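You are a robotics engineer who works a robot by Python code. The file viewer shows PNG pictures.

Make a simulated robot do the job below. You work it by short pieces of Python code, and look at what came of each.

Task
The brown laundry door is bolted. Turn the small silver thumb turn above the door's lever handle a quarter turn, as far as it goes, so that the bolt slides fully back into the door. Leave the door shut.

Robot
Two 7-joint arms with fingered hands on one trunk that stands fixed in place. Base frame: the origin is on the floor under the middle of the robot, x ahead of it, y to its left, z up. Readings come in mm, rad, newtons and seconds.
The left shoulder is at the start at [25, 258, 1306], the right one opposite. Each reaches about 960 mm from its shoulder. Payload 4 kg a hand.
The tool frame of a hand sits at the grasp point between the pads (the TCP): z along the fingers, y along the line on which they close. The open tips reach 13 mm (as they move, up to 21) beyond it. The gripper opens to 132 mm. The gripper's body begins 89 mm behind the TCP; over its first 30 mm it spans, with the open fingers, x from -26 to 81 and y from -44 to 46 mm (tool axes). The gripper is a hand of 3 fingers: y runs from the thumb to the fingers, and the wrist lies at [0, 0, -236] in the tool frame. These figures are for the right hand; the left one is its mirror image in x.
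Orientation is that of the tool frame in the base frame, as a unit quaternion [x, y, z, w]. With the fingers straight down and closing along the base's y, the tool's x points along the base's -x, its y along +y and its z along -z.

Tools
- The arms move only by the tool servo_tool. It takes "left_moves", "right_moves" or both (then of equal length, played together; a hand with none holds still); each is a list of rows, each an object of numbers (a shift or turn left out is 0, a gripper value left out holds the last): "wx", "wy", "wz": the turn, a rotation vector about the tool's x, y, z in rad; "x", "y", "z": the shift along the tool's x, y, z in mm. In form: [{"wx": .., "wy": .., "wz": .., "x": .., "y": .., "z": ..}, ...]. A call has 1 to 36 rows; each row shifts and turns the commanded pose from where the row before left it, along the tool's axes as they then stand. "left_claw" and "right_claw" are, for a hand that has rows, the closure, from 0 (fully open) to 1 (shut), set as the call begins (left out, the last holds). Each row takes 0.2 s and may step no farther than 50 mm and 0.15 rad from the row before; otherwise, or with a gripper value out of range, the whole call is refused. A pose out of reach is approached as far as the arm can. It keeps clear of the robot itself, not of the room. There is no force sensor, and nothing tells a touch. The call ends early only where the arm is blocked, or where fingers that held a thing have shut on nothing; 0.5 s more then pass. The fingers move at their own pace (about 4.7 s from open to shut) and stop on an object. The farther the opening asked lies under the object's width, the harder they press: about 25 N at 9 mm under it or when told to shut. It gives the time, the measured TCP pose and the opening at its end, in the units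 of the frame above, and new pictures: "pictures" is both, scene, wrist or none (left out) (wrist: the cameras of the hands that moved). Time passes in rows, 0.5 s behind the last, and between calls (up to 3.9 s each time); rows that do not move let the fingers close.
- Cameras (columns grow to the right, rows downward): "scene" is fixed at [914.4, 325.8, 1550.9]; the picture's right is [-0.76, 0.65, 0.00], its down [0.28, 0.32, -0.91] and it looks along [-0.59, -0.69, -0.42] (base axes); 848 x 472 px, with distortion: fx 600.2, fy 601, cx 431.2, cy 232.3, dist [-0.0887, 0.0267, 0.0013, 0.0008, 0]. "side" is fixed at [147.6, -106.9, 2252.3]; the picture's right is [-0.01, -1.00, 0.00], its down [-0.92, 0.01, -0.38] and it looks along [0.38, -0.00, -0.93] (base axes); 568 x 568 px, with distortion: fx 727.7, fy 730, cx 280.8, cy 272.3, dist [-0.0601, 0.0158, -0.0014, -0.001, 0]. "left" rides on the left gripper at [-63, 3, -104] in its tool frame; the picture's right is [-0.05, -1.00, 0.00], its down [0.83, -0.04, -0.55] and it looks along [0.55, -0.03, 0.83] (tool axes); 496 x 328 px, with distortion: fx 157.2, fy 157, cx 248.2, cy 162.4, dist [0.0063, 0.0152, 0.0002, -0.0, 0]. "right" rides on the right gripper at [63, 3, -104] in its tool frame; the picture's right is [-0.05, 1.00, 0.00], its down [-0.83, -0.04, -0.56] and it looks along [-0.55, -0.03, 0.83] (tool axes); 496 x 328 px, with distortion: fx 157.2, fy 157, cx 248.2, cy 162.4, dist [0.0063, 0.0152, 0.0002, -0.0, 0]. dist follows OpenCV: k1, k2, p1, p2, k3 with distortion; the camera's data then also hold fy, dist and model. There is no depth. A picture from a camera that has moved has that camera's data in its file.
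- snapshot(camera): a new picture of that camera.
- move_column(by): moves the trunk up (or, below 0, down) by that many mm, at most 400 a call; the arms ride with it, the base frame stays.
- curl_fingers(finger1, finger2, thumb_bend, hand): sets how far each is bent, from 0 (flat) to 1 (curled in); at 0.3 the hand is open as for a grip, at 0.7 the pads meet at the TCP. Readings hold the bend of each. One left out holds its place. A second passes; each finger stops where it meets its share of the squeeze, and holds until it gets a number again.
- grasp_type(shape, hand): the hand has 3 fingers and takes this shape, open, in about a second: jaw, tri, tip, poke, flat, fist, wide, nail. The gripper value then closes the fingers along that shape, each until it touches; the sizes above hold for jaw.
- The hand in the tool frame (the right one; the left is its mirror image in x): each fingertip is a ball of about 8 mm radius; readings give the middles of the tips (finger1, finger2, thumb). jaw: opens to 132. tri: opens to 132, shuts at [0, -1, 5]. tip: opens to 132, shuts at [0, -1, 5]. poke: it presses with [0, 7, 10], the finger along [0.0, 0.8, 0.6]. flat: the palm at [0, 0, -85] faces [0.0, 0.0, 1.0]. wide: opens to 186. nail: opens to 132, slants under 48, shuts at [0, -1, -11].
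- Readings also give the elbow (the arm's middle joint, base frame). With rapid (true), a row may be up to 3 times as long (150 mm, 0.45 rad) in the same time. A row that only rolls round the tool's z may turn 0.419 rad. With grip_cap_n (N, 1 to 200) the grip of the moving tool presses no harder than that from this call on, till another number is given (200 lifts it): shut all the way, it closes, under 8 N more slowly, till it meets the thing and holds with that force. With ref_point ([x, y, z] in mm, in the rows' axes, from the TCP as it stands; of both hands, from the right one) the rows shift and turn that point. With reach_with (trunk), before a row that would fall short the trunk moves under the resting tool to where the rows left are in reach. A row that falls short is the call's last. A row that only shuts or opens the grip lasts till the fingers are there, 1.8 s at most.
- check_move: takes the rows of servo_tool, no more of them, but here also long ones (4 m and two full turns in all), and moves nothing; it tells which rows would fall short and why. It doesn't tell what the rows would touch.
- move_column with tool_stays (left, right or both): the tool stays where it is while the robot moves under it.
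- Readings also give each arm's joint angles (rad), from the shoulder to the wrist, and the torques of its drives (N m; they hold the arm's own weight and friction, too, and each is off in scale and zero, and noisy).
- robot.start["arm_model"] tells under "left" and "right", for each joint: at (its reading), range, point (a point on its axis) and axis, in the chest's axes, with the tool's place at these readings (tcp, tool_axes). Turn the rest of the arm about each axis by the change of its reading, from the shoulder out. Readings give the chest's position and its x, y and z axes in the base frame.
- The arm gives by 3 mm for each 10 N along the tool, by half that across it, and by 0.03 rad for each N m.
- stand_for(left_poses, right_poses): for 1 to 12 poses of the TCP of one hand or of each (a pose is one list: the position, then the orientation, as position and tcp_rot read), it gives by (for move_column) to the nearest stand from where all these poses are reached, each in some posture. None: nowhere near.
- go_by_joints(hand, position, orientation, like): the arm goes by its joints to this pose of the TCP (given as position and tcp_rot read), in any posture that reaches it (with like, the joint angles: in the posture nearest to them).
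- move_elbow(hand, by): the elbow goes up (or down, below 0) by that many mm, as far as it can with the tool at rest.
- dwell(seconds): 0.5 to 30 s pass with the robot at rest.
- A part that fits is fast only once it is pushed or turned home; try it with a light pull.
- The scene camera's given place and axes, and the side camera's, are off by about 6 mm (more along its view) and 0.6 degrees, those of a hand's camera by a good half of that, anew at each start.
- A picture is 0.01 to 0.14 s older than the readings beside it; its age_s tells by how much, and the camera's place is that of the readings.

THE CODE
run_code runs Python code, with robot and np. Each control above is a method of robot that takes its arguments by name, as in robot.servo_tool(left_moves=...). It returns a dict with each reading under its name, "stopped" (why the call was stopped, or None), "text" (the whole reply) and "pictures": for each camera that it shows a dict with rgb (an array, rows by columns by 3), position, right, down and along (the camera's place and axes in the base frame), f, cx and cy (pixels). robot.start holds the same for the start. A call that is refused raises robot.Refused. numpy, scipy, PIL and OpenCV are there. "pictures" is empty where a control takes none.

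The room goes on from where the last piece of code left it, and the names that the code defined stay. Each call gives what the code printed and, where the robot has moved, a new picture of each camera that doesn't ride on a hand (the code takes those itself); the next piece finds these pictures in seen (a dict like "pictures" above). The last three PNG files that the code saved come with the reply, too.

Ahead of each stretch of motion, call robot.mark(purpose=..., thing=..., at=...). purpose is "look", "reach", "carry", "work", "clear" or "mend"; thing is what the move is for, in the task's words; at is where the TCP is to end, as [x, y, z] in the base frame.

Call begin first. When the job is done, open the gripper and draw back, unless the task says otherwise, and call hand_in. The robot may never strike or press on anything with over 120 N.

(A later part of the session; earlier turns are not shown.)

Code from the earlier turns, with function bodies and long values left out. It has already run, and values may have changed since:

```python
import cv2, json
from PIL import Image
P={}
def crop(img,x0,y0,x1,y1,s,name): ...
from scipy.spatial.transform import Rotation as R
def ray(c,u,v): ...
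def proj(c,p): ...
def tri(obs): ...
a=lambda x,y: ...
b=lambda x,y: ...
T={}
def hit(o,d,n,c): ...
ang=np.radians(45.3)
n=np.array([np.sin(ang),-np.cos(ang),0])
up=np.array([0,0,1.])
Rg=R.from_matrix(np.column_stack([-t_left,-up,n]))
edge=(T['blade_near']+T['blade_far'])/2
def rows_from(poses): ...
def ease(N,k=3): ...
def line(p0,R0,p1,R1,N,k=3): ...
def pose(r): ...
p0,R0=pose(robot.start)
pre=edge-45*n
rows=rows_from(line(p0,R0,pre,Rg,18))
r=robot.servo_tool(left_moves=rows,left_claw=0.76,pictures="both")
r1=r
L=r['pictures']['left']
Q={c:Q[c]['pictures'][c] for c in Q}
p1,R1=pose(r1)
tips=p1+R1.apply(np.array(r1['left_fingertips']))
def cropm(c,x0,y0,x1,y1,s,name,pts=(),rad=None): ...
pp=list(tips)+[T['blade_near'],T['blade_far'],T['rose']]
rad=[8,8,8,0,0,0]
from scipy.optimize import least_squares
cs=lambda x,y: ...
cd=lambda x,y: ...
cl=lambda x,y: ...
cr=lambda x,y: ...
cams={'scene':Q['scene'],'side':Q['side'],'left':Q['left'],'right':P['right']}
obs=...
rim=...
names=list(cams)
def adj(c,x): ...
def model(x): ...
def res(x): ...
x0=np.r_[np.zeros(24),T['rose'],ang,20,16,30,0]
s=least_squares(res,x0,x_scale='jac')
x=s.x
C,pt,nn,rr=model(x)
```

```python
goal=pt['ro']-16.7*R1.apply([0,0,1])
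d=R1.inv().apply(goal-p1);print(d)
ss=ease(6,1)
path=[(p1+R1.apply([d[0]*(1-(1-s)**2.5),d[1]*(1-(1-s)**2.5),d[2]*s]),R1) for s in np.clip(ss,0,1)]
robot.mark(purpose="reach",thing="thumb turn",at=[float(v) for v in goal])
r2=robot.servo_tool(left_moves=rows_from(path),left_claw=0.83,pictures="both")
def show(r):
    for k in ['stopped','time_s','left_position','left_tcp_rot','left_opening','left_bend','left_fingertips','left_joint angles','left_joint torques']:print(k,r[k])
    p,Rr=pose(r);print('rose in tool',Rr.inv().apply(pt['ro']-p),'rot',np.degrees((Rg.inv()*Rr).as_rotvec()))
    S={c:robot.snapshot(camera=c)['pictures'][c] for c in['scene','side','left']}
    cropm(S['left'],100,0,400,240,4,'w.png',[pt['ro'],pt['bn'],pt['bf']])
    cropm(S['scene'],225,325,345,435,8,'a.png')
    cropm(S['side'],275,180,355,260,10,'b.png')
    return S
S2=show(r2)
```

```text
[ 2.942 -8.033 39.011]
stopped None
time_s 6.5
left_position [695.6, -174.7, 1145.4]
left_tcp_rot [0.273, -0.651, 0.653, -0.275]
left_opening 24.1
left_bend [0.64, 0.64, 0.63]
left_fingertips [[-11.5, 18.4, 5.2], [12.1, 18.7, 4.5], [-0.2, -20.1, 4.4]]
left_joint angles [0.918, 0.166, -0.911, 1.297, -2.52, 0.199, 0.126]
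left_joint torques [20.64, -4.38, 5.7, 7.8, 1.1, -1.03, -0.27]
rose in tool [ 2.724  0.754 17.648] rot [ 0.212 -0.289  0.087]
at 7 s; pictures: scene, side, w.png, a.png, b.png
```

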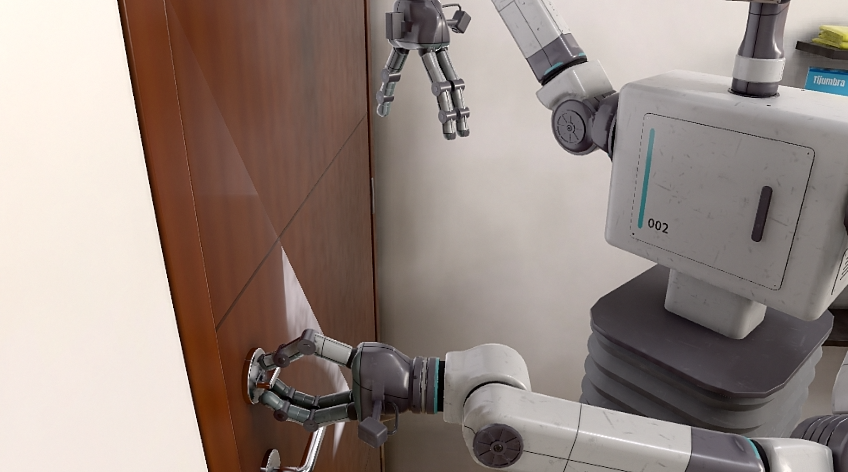

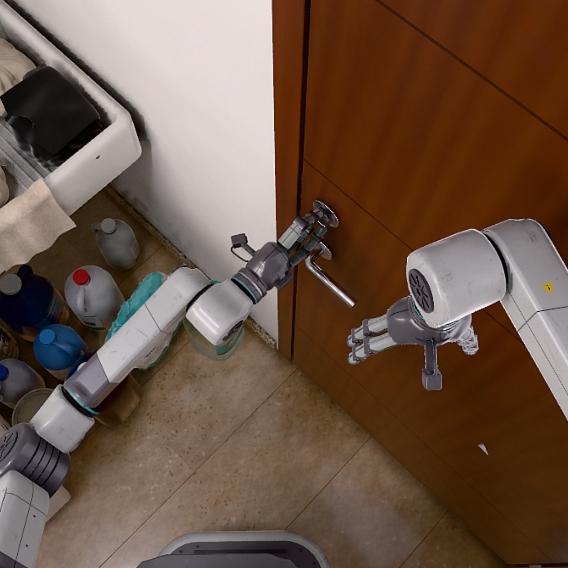

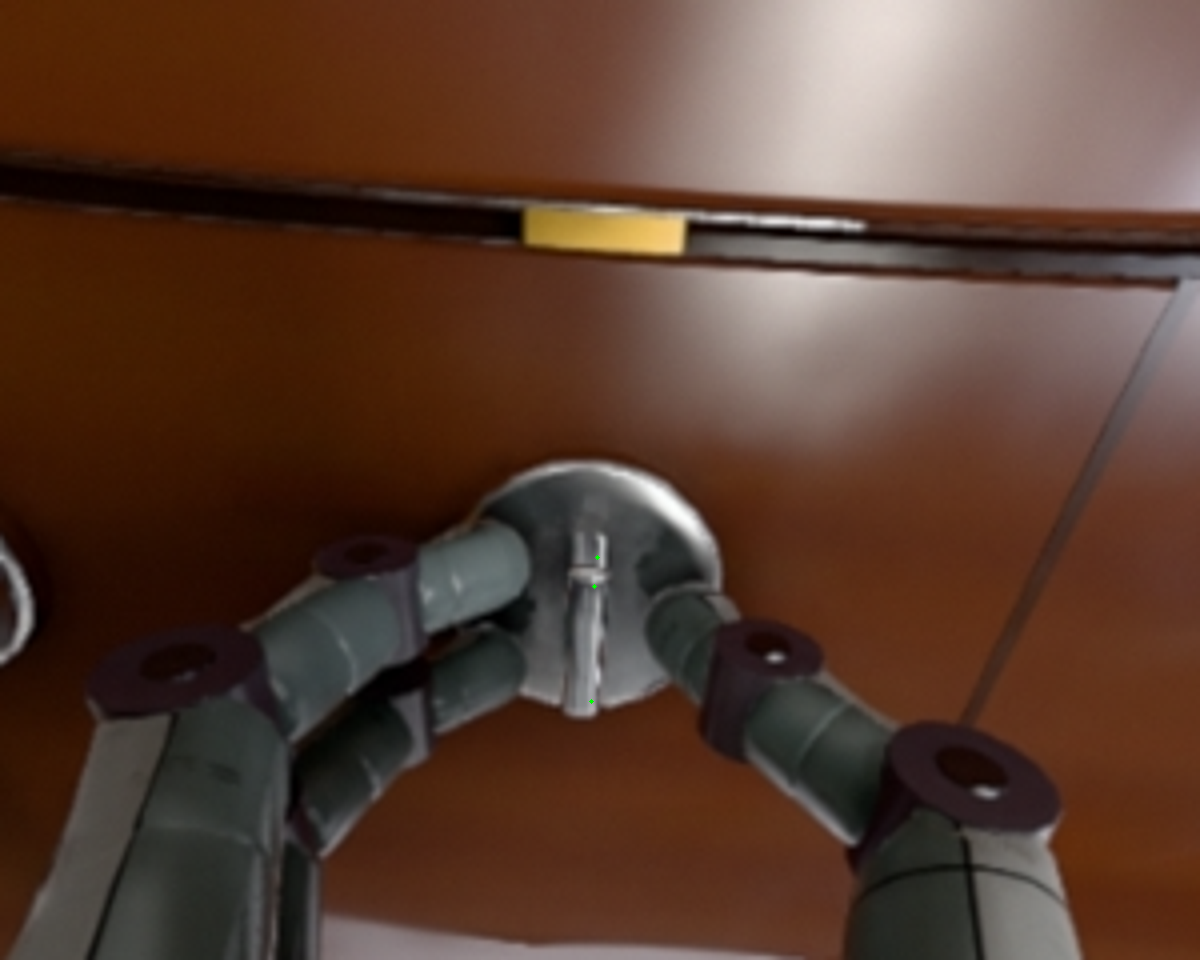

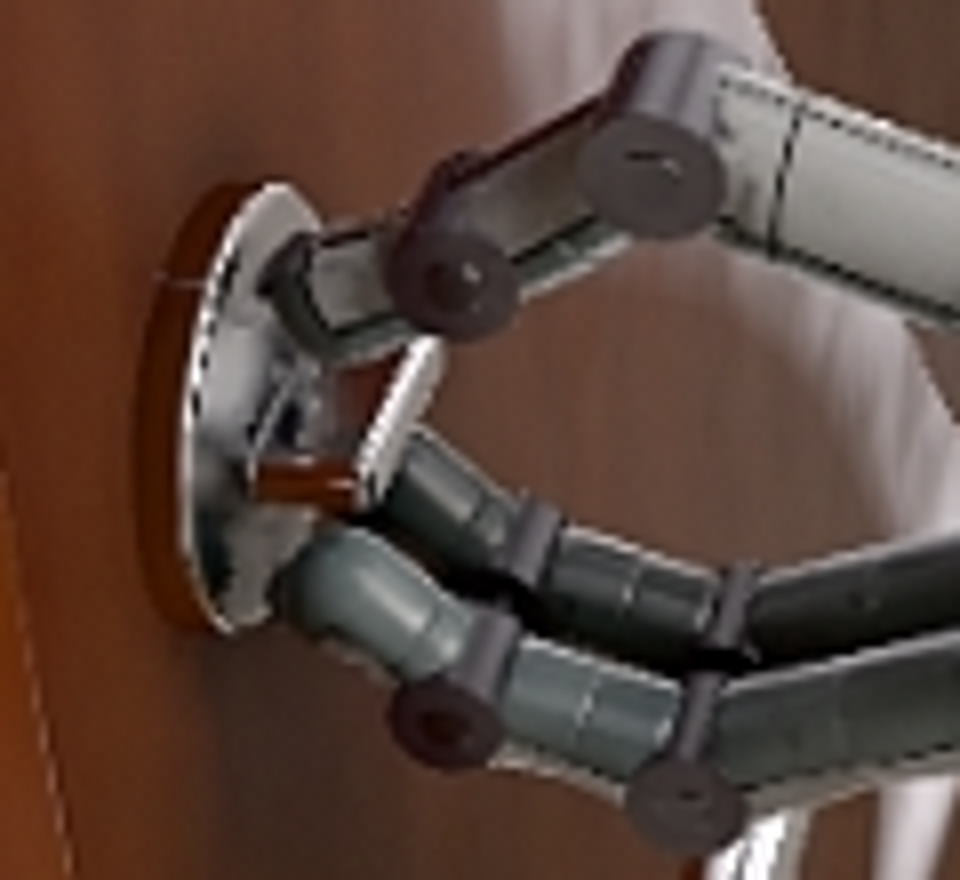

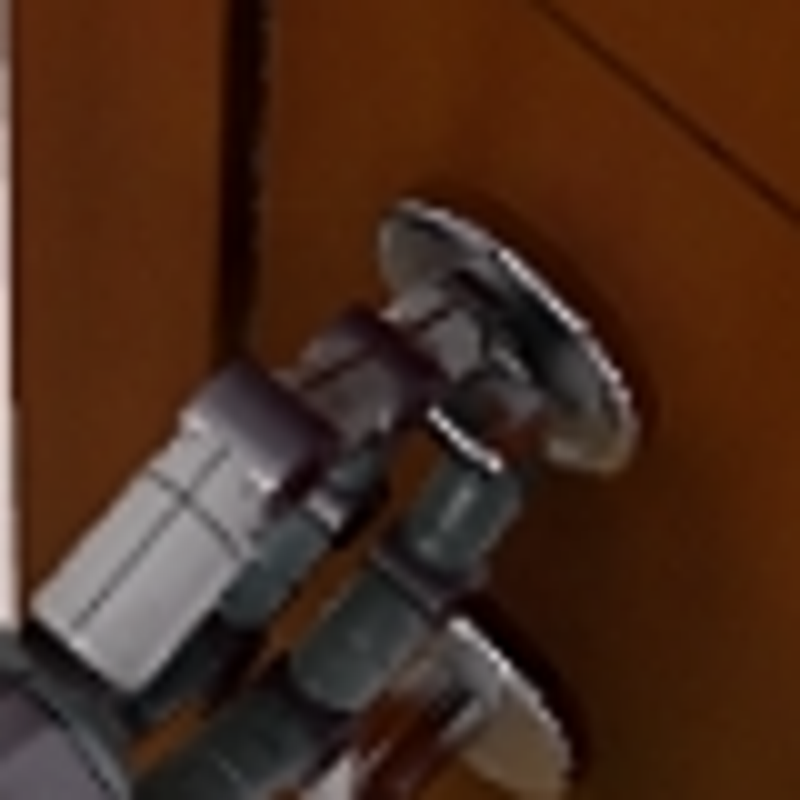

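```python
p2,R2=pose(r2)
def toolcam(c,p,Rr):
    c=dict(c);c['position']=Rr.inv().apply(c['position']-p)
    for k in['right','down','along']:c[k]=Rr.inv().apply(c[k])
    return c
Lt=toolcam(C['left'],p1,R1);print({k:Lt[k] for k in['position','right','down','along']})
print({k:toolcam(S2['left'],p2,R2)[k] for k in['position','right','down','along']})
Lt['rgb']=S2['left']['rgb']
tt=np.array(r2['left_fingertips'])
th=np.linspace(0,2*np.pi,24,endpoint=False)
def mod(c0):
    c0=np.array(c0,float)
    return [c0+[30*np.cos(t),30*np.sin(t),0] for t in th]+[c0+[sx*16,sy*3,z] for sx in(-1,1) for sy in(-1,1) for z in(-20,-4)]
m=mod([0,0,16.7])
cropm(Lt,195,100,305,200,10,'w.png',list(tt)+m,[8]*3+[0]*len(m))
Cs=dict(C['scene']);Cs['rgb']=S2['scene']['rgb']
cropm(Cs,225,330,325,430,10,'a.png',goal+R1.apply(np.array(list(tt)+m)),[8]*3+[0]*len(m))
Cd=dict(C['side']);Cd['rgb']=S2['side']['rgb']
cropm(Cd,285,185,355,255,12,'b.png',goal+R1.apply(np.array(list(tt)+m)),[8]*3+[0]*len(m))
```

```text
{'position': array([ -64.197,    1.525, -103.144]), 'right': array([-0.05 , -0.999, -0.001]), 'down': array([ 0.831, -0.041, -0.555]), 'along': array([ 0.554, -0.028,  0.832])}
{'position': array([ -61.525,    3.608, -104.11 ]), 'right': array([-0.052, -0.999,  0.002]), 'down': array([ 0.83 , -0.044, -0.556]), 'along': array([ 0.555, -0.027,  0.831])}
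at 7 s; pictures: w.png, a.png, b.png
```

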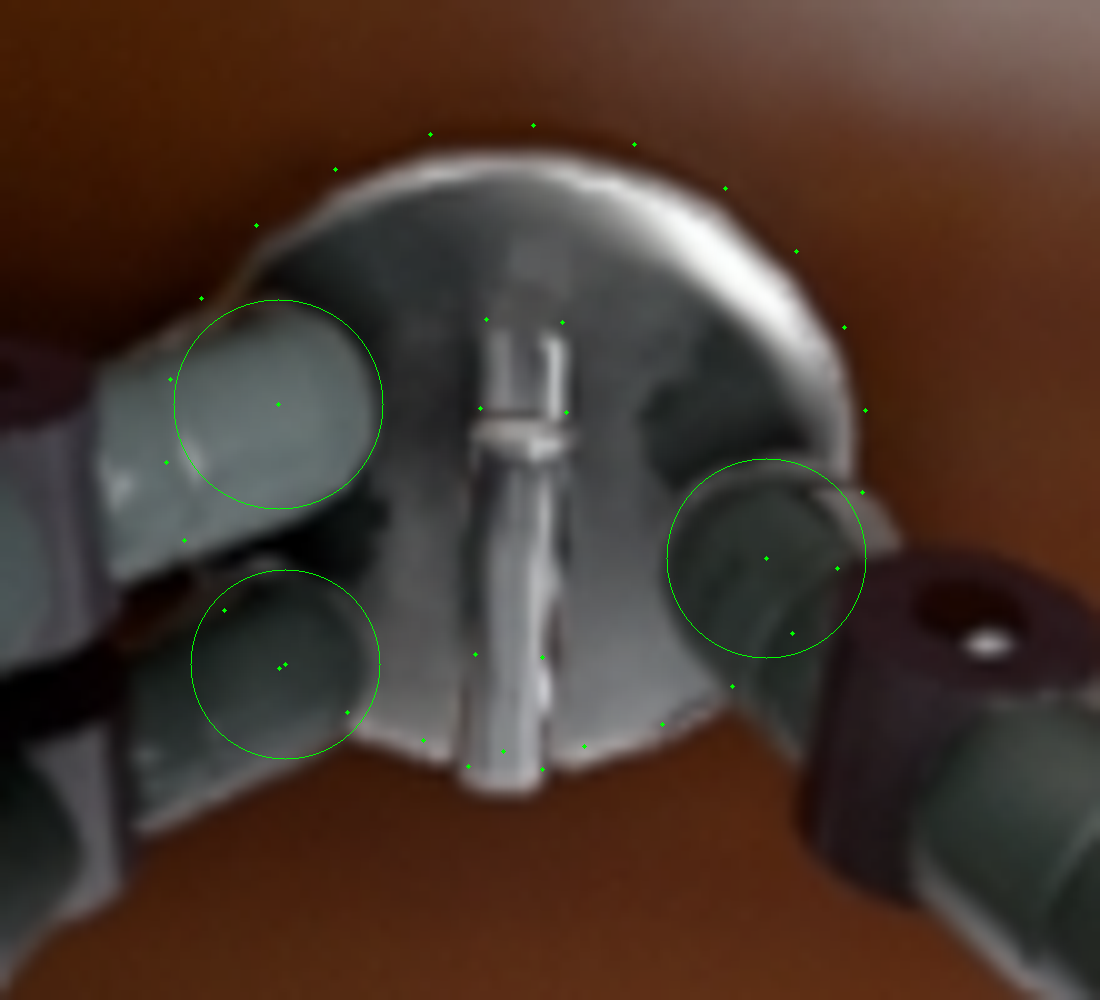

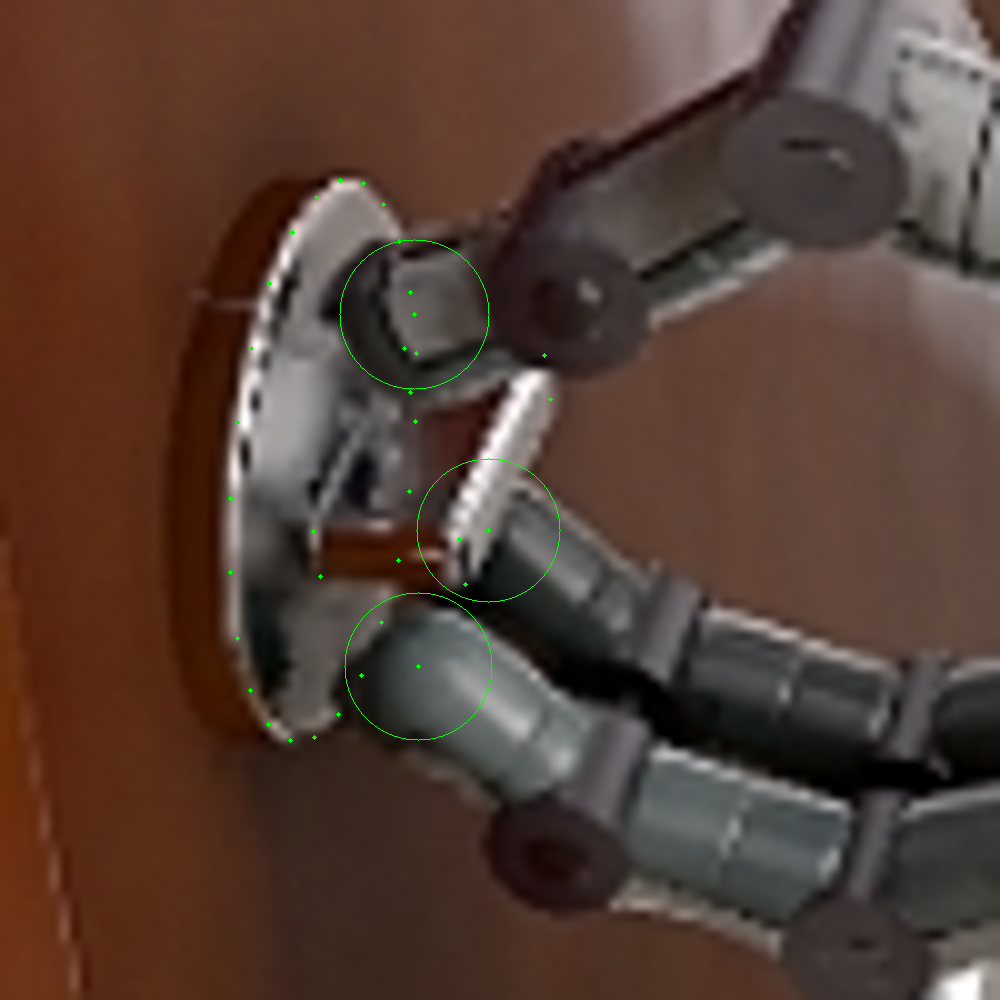

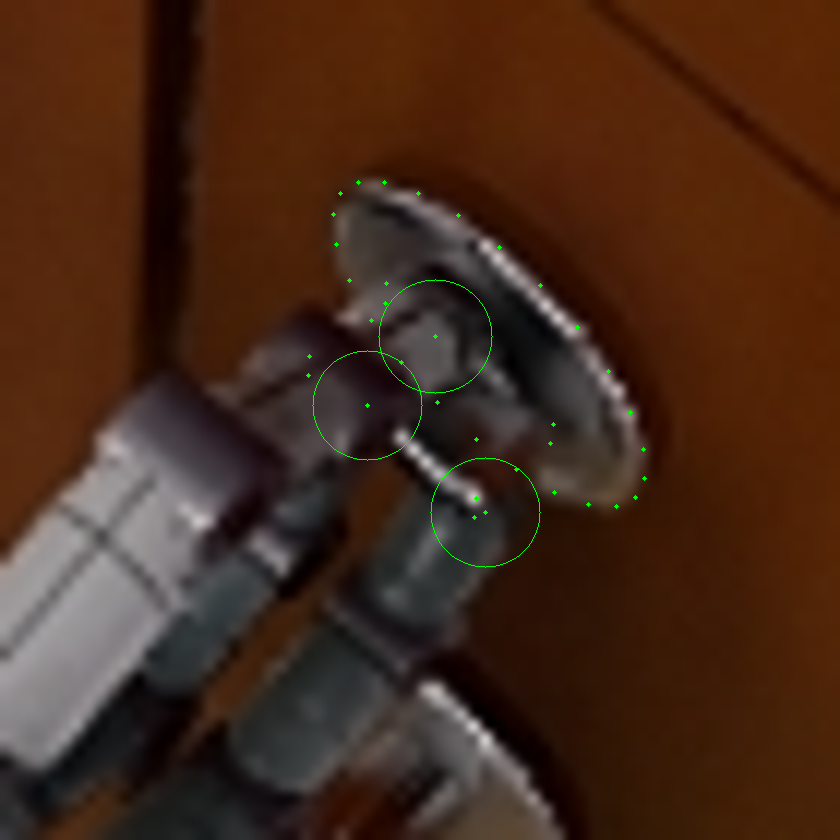

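```python
g=p2+R2.apply([1.7,0.5,0.5])
robot.mark(purpose="reach",thing="thumb turn",at=[float(v) for v in g])
r3=robot.servo_tool(left_moves=[dict(x=1.7,y=0.5,z=0.5),dict(z=0),dict(z=0)],left_claw=1.0,pictures="wrist")
for k in ['stopped','time_s','left_position','left_opening','left_fingertips','left_joint torques']:print(k,r3[k])
if 2<r3['left_opening']<10:
    robot.mark(purpose="work",thing="thumb turn",at=[float(v) for v in g])
    r4=robot.servo_tool(left_moves=[dict(wz=0.06),dict(wz=0.09),dict(wz=0.09)],pictures="wrist")
    S4=show(r4)
else:
    S3=show(r3)
```

```text
stopped None
time_s 7.6
left_position [694.7, -176.2, 1145.3]
left_opening 5.2
left_fingertips [[-11.3, 11.1, 5.0], [12.0, 10.5, 5.4], [0.0, -12.4, 4.1]]
left_joint torques [20.08, -4.03, 5.97, 8.31, 0.95, -0.97, -0.3]
stopped None
time_s 8.7
left_position [694.2, -175.9, 1145.4]
left_tcp_rot [-0.194, 0.68, -0.615, 0.349]
left_opening 7.0
left_bend [0.69, 0.7, 0.68]
left_fingertips [[-12.7, 9.7, 3.5], [11.9, 9.1, 4.0], [1.4, -10.1, 3.1]]
left_joint angles [0.923, 0.168, -0.916, 1.307, -2.573, 0.208, -0.052]
left_joint torques [20.17, -4.9, 5.79, 9.36, 0.99, -1.1, -0.35]
rose in tool [ 0.997  0.471 17.813] rot [-0.024 -0.196 13.651]
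at 9 s; pictures: scene, side, w.png, a.png, b.png
```

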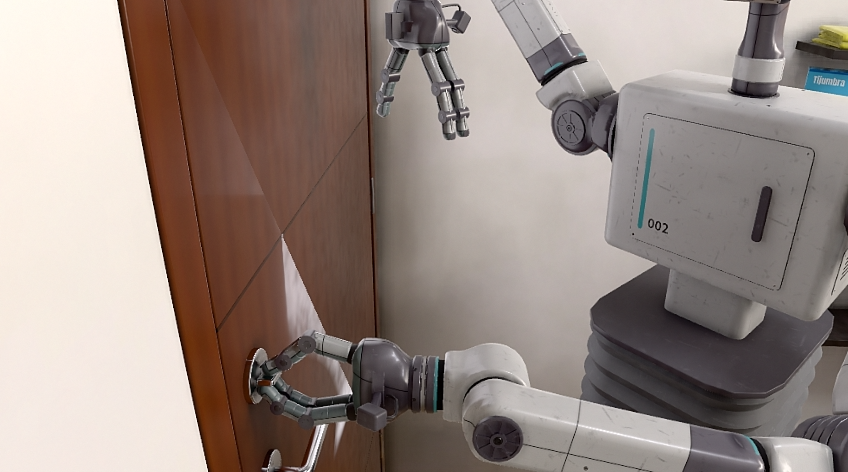

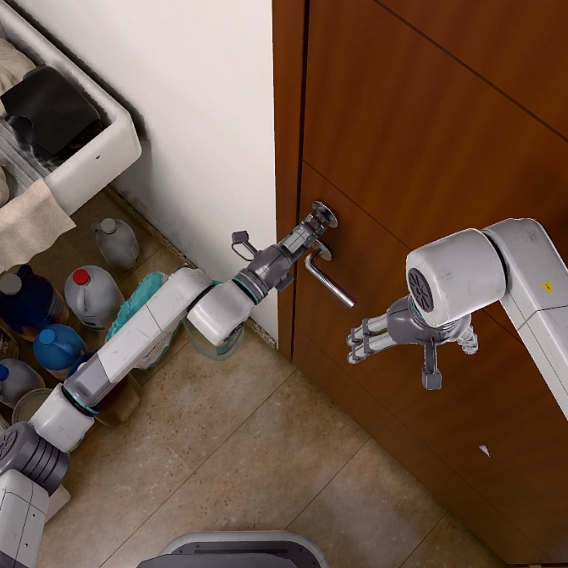

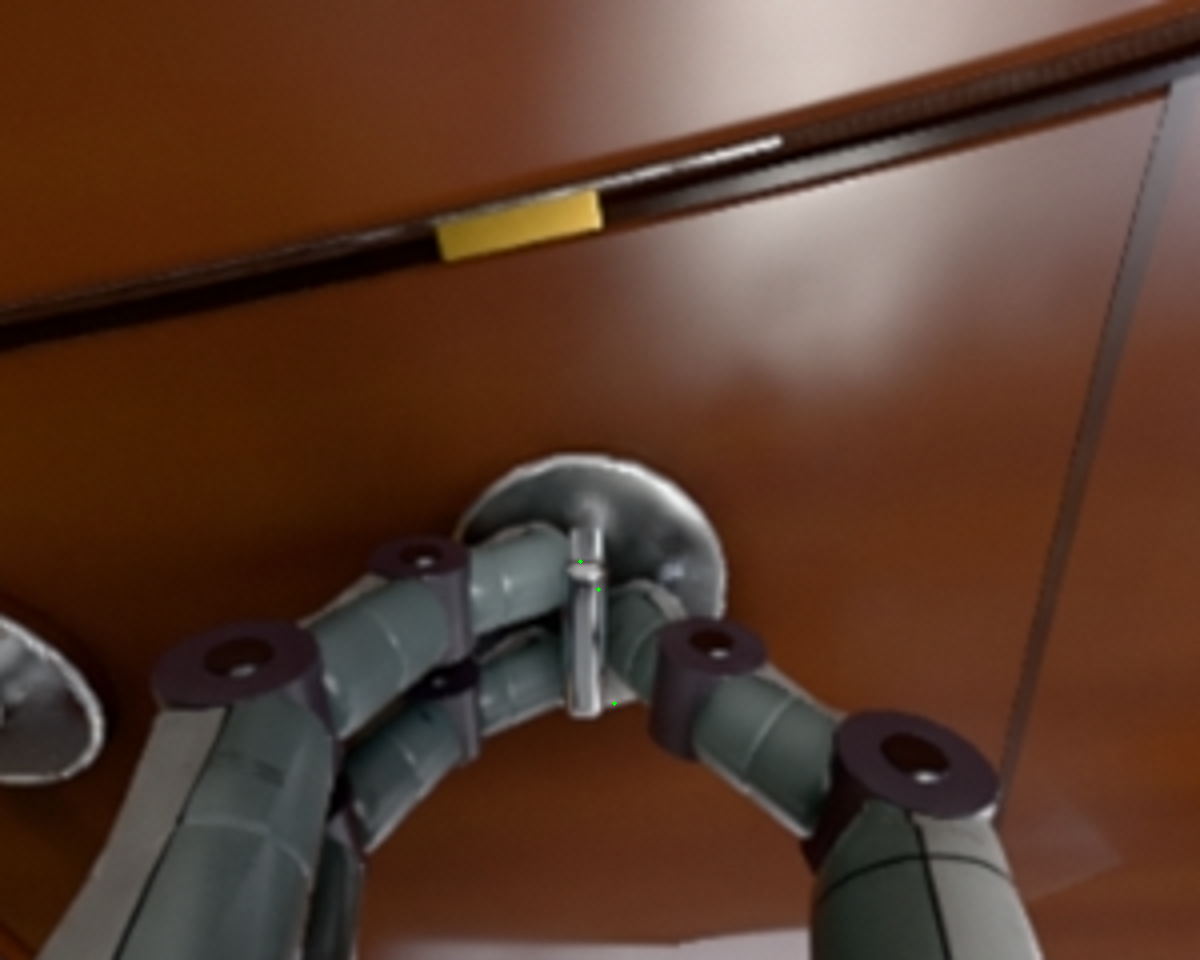

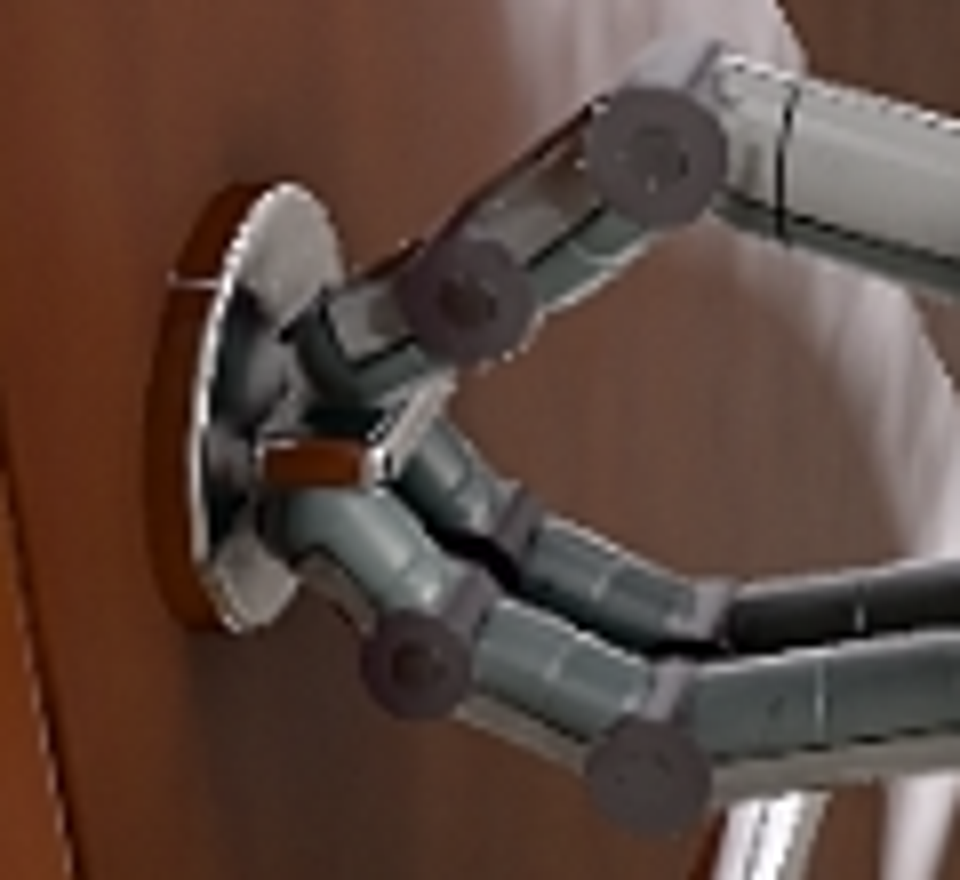

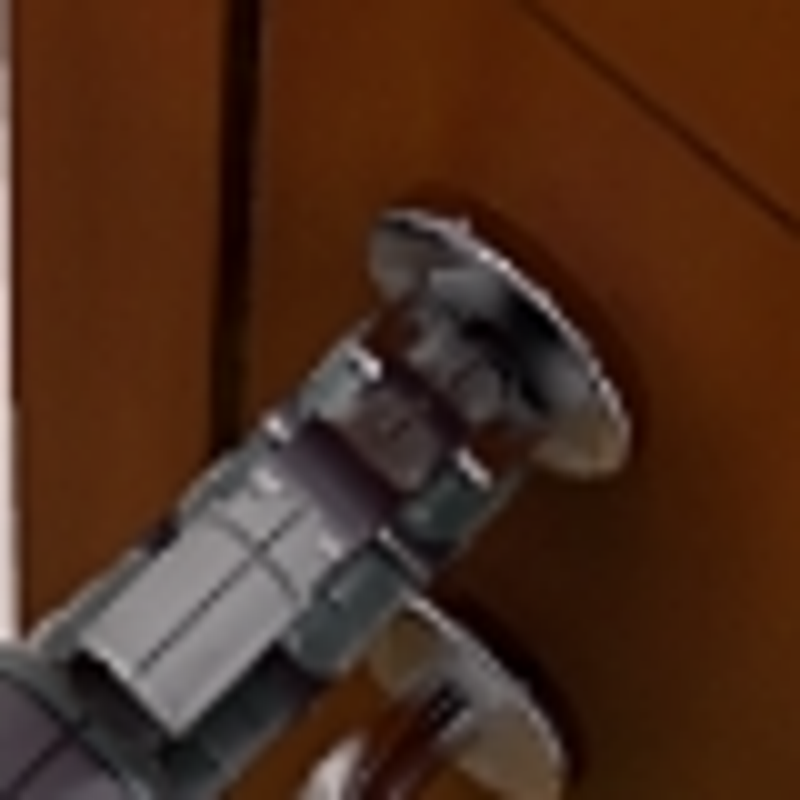

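```python
dd=np.diff(ease(12,1))*(np.radians(93)-0.24);print(dd)
rows=[dict(wz=float(w),z=(0.35 if i<3 else 0)) for i,w in enumerate(dd)]
robot.mark(purpose="work",thing="thumb turn",at=[float(v) for v in g+n])
r5=robot.servo_tool(left_moves=rows,pictures="wrist")
S5=show(r5)
Image.fromarray(S5['left']['rgb']).resize((1488,984),Image.BICUBIC).save('w.png')
```

```text
[0.063 0.126 0.126 0.126 0.126 0.126 0.126 0.126 0.126 0.126 0.126 0.063]
stopped None
time_s 11.5
left_position [696.0, -177.2, 1145.1]
left_tcp_rot [0.282, 0.647, -0.252, 0.662]
left_opening 6.9
left_bend [0.69, 0.7, 0.68]
left_fingertips [[-12.7, 9.7, 3.5], [11.9, 9.1, 4.0], [1.4, -10.1, 3.1]]
left_joint angles [0.927, 0.164, -0.92, 1.292, -2.541, 0.194, -1.463]
left_joint torques [21.97, -3.78, 6.41, 8.28, 1.03, -1.11, -0.34]
rose in tool [ 0.391 -1.242 15.614] rot [-0.091 -0.406 92.71 ]
at 11 s; pictures: scene, side, a.png, b.png, w.png
```

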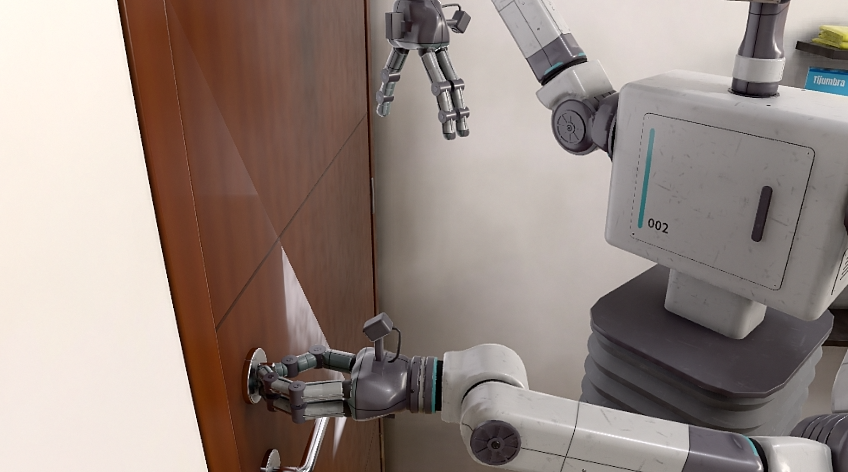

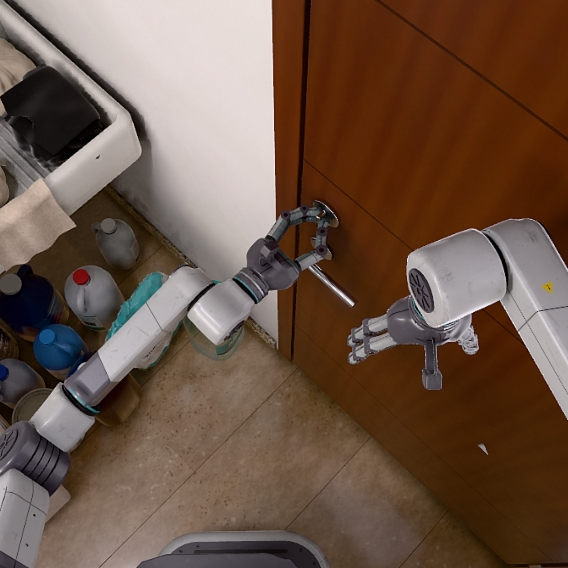

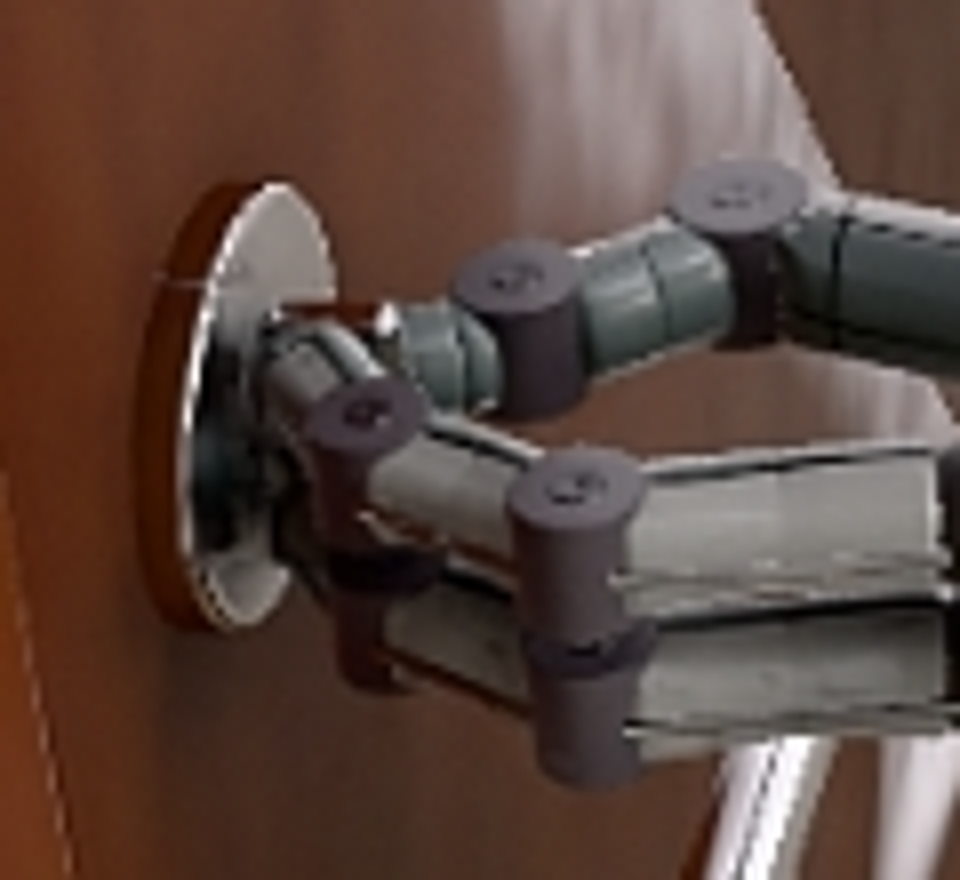

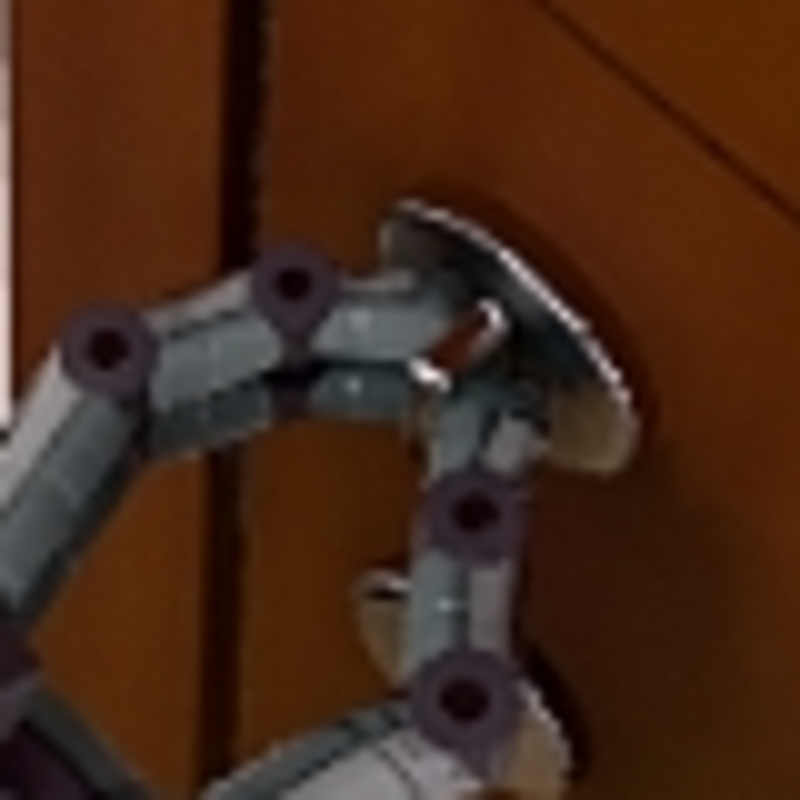

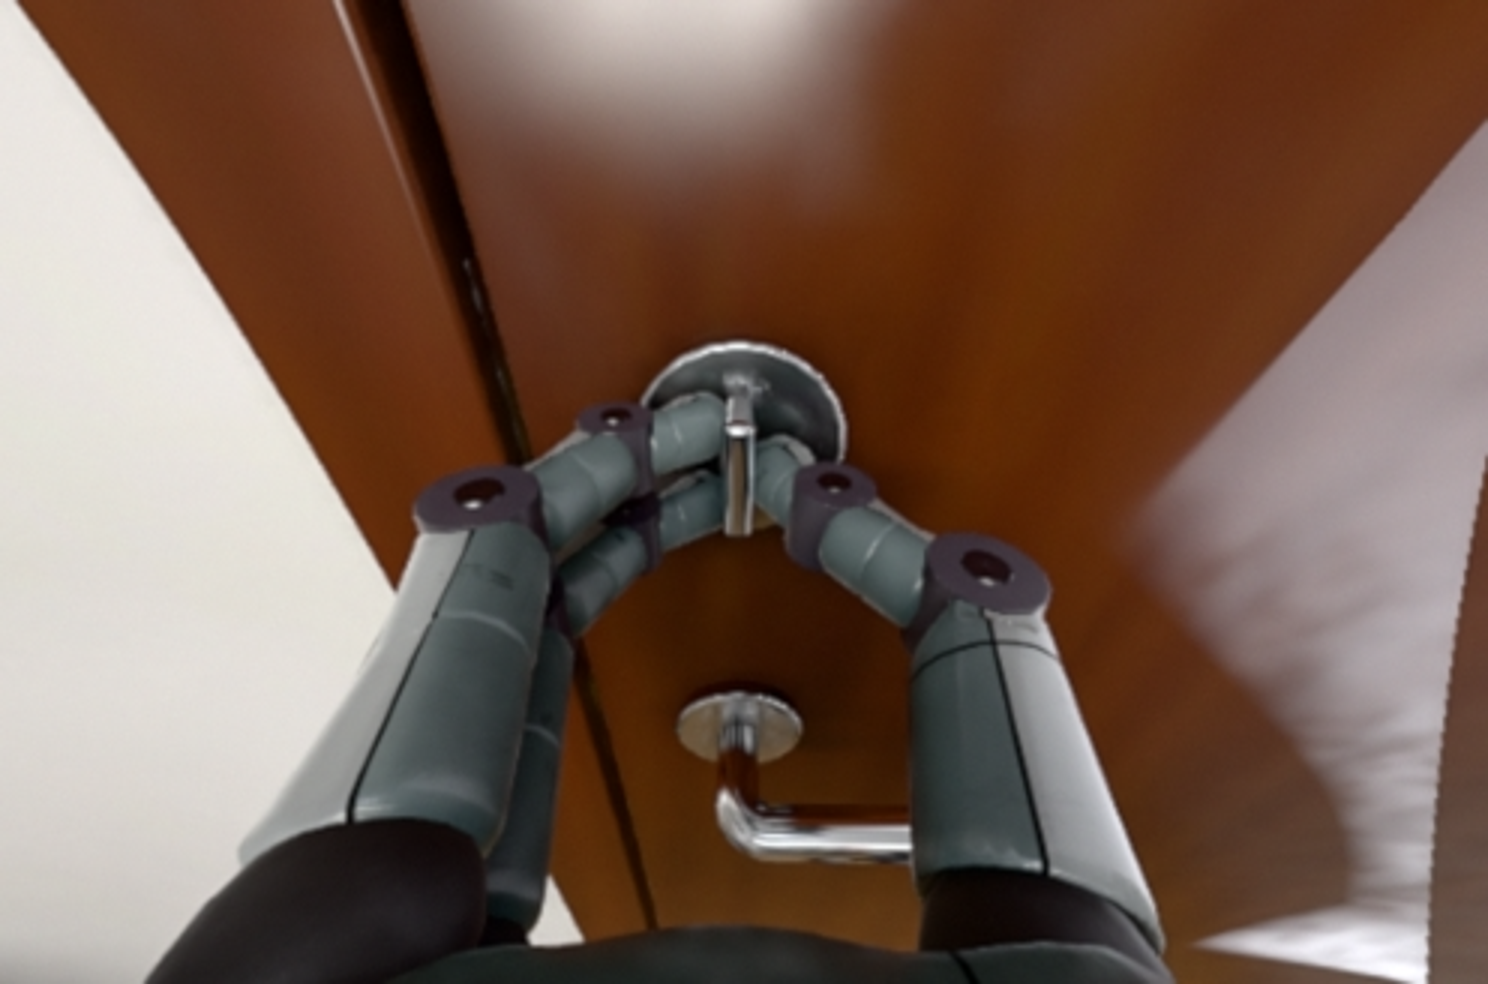

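```python
def strip(Ss,name):
    ims=[]
    for S in Ss:
        im=np.array(Image.fromarray(S['left']['rgb']).crop((228,122,266,188)).resize((38*12,66*12),Image.BICUBIC))
        for a_,col in[(0,(0,255,0))]:
            for sy in(-5,5):
                q=proj(Lt,np.array([[-16,sy+0.3,-4],[17,sy+0.3,-4]]))
                q=((q+.5-[228,122])*12).round().astype(int)
                cv2.line(im,tuple(map(int,q[0])),tuple(map(int,q[1])),col,1)
        ims.append(im)
    Image.fromarray(np.hstack(ims)).save(name)
strip([S2,S4,S5],'a.png')
im=S5['left']['rgb'][60:170,125:200].astype(float)
Image.fromarray((255*(im/255)**0.55).astype(np.uint8)).resize((75*9,110*9),Image.BICUBIC).save('b.png')
```

```text
at 11 s; pictures: a.png, b.png
```

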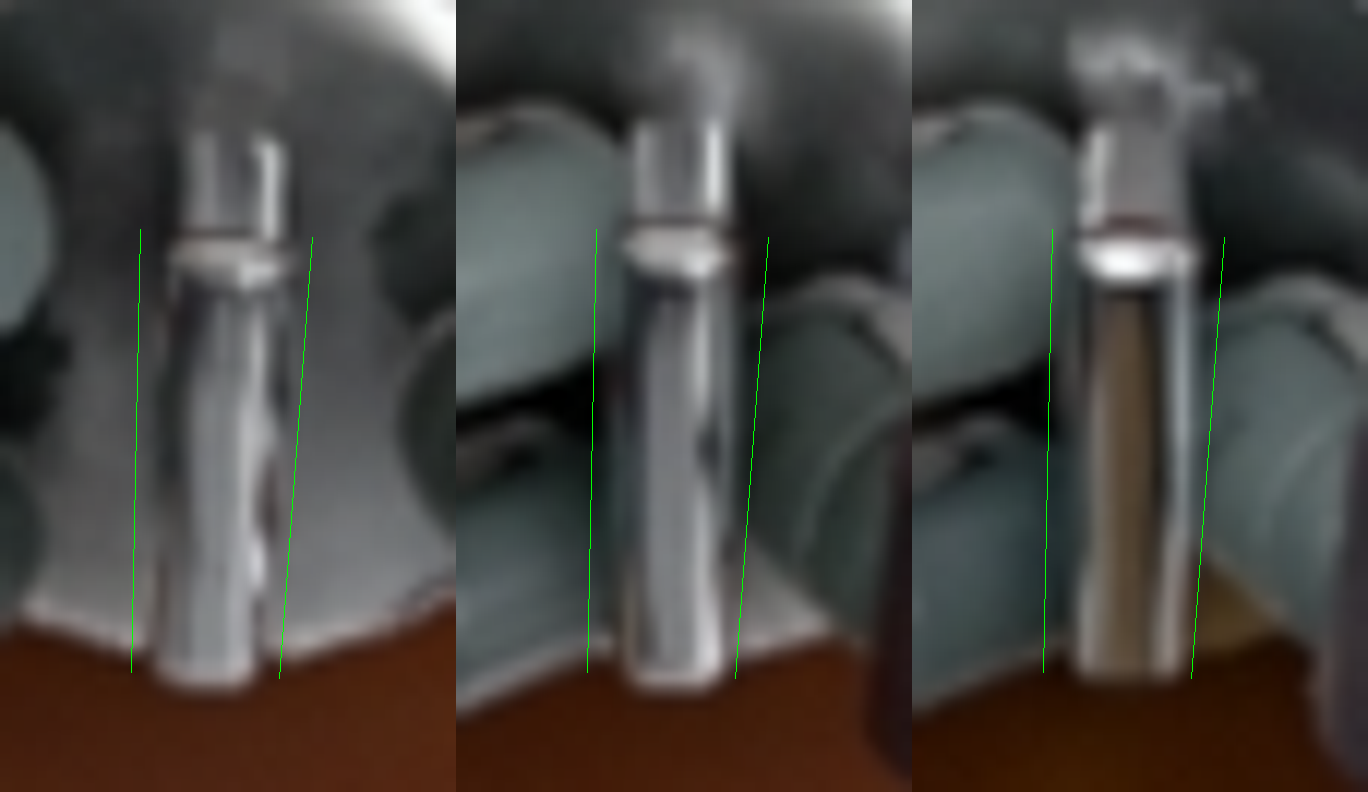

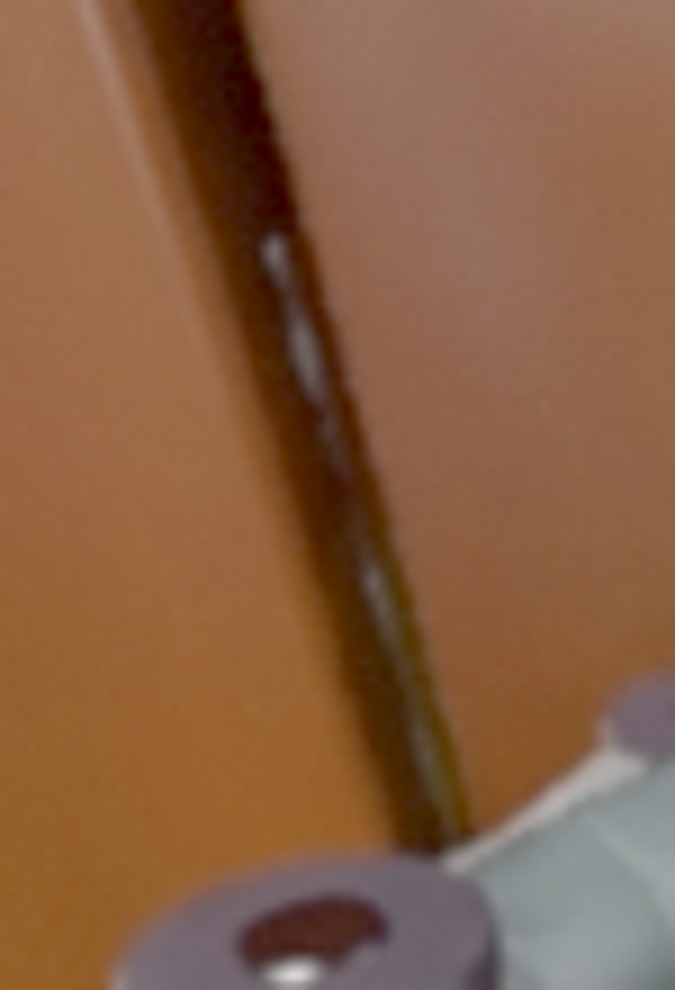

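```python
robot.mark(purpose="work",thing="thumb turn",at=[float(v) for v in r5['left_position']])
r6=robot.servo_tool(left_moves=[dict(wz=0.04),dict(wz=0.035)],pictures="wrist")
S6=show(r6)
Image.fromarray(S6['left']['rgb']).resize((1488,984),Image.BICUBIC).save('w.png')
strip([S2,S5,S6],'a.png')
```

```text
stopped None
time_s 12.2
left_position [696.0, -177.0, 1145.2]
left_tcp_rot [0.309, 0.638, -0.228, 0.668]
left_opening 6.8
left_bend [0.69, 0.7, 0.68]
left_fingertips [[-12.0, 10.3, 4.4], [12.3, 8.0, 3.6], [1.4, -10.1, 3.1]]
left_joint angles [0.927, 0.164, -0.918, 1.293, -2.539, 0.204, -1.536]
left_joint torques [20.97, -3.79, 6.93, 7.49, 0.87, -1.22, -0.42]
rose in tool [ 0.265 -1.326 15.764] rot [-0.195  0.2   96.996]
at 12 s; pictures: scene, side, b.png, w.png, a.png
```

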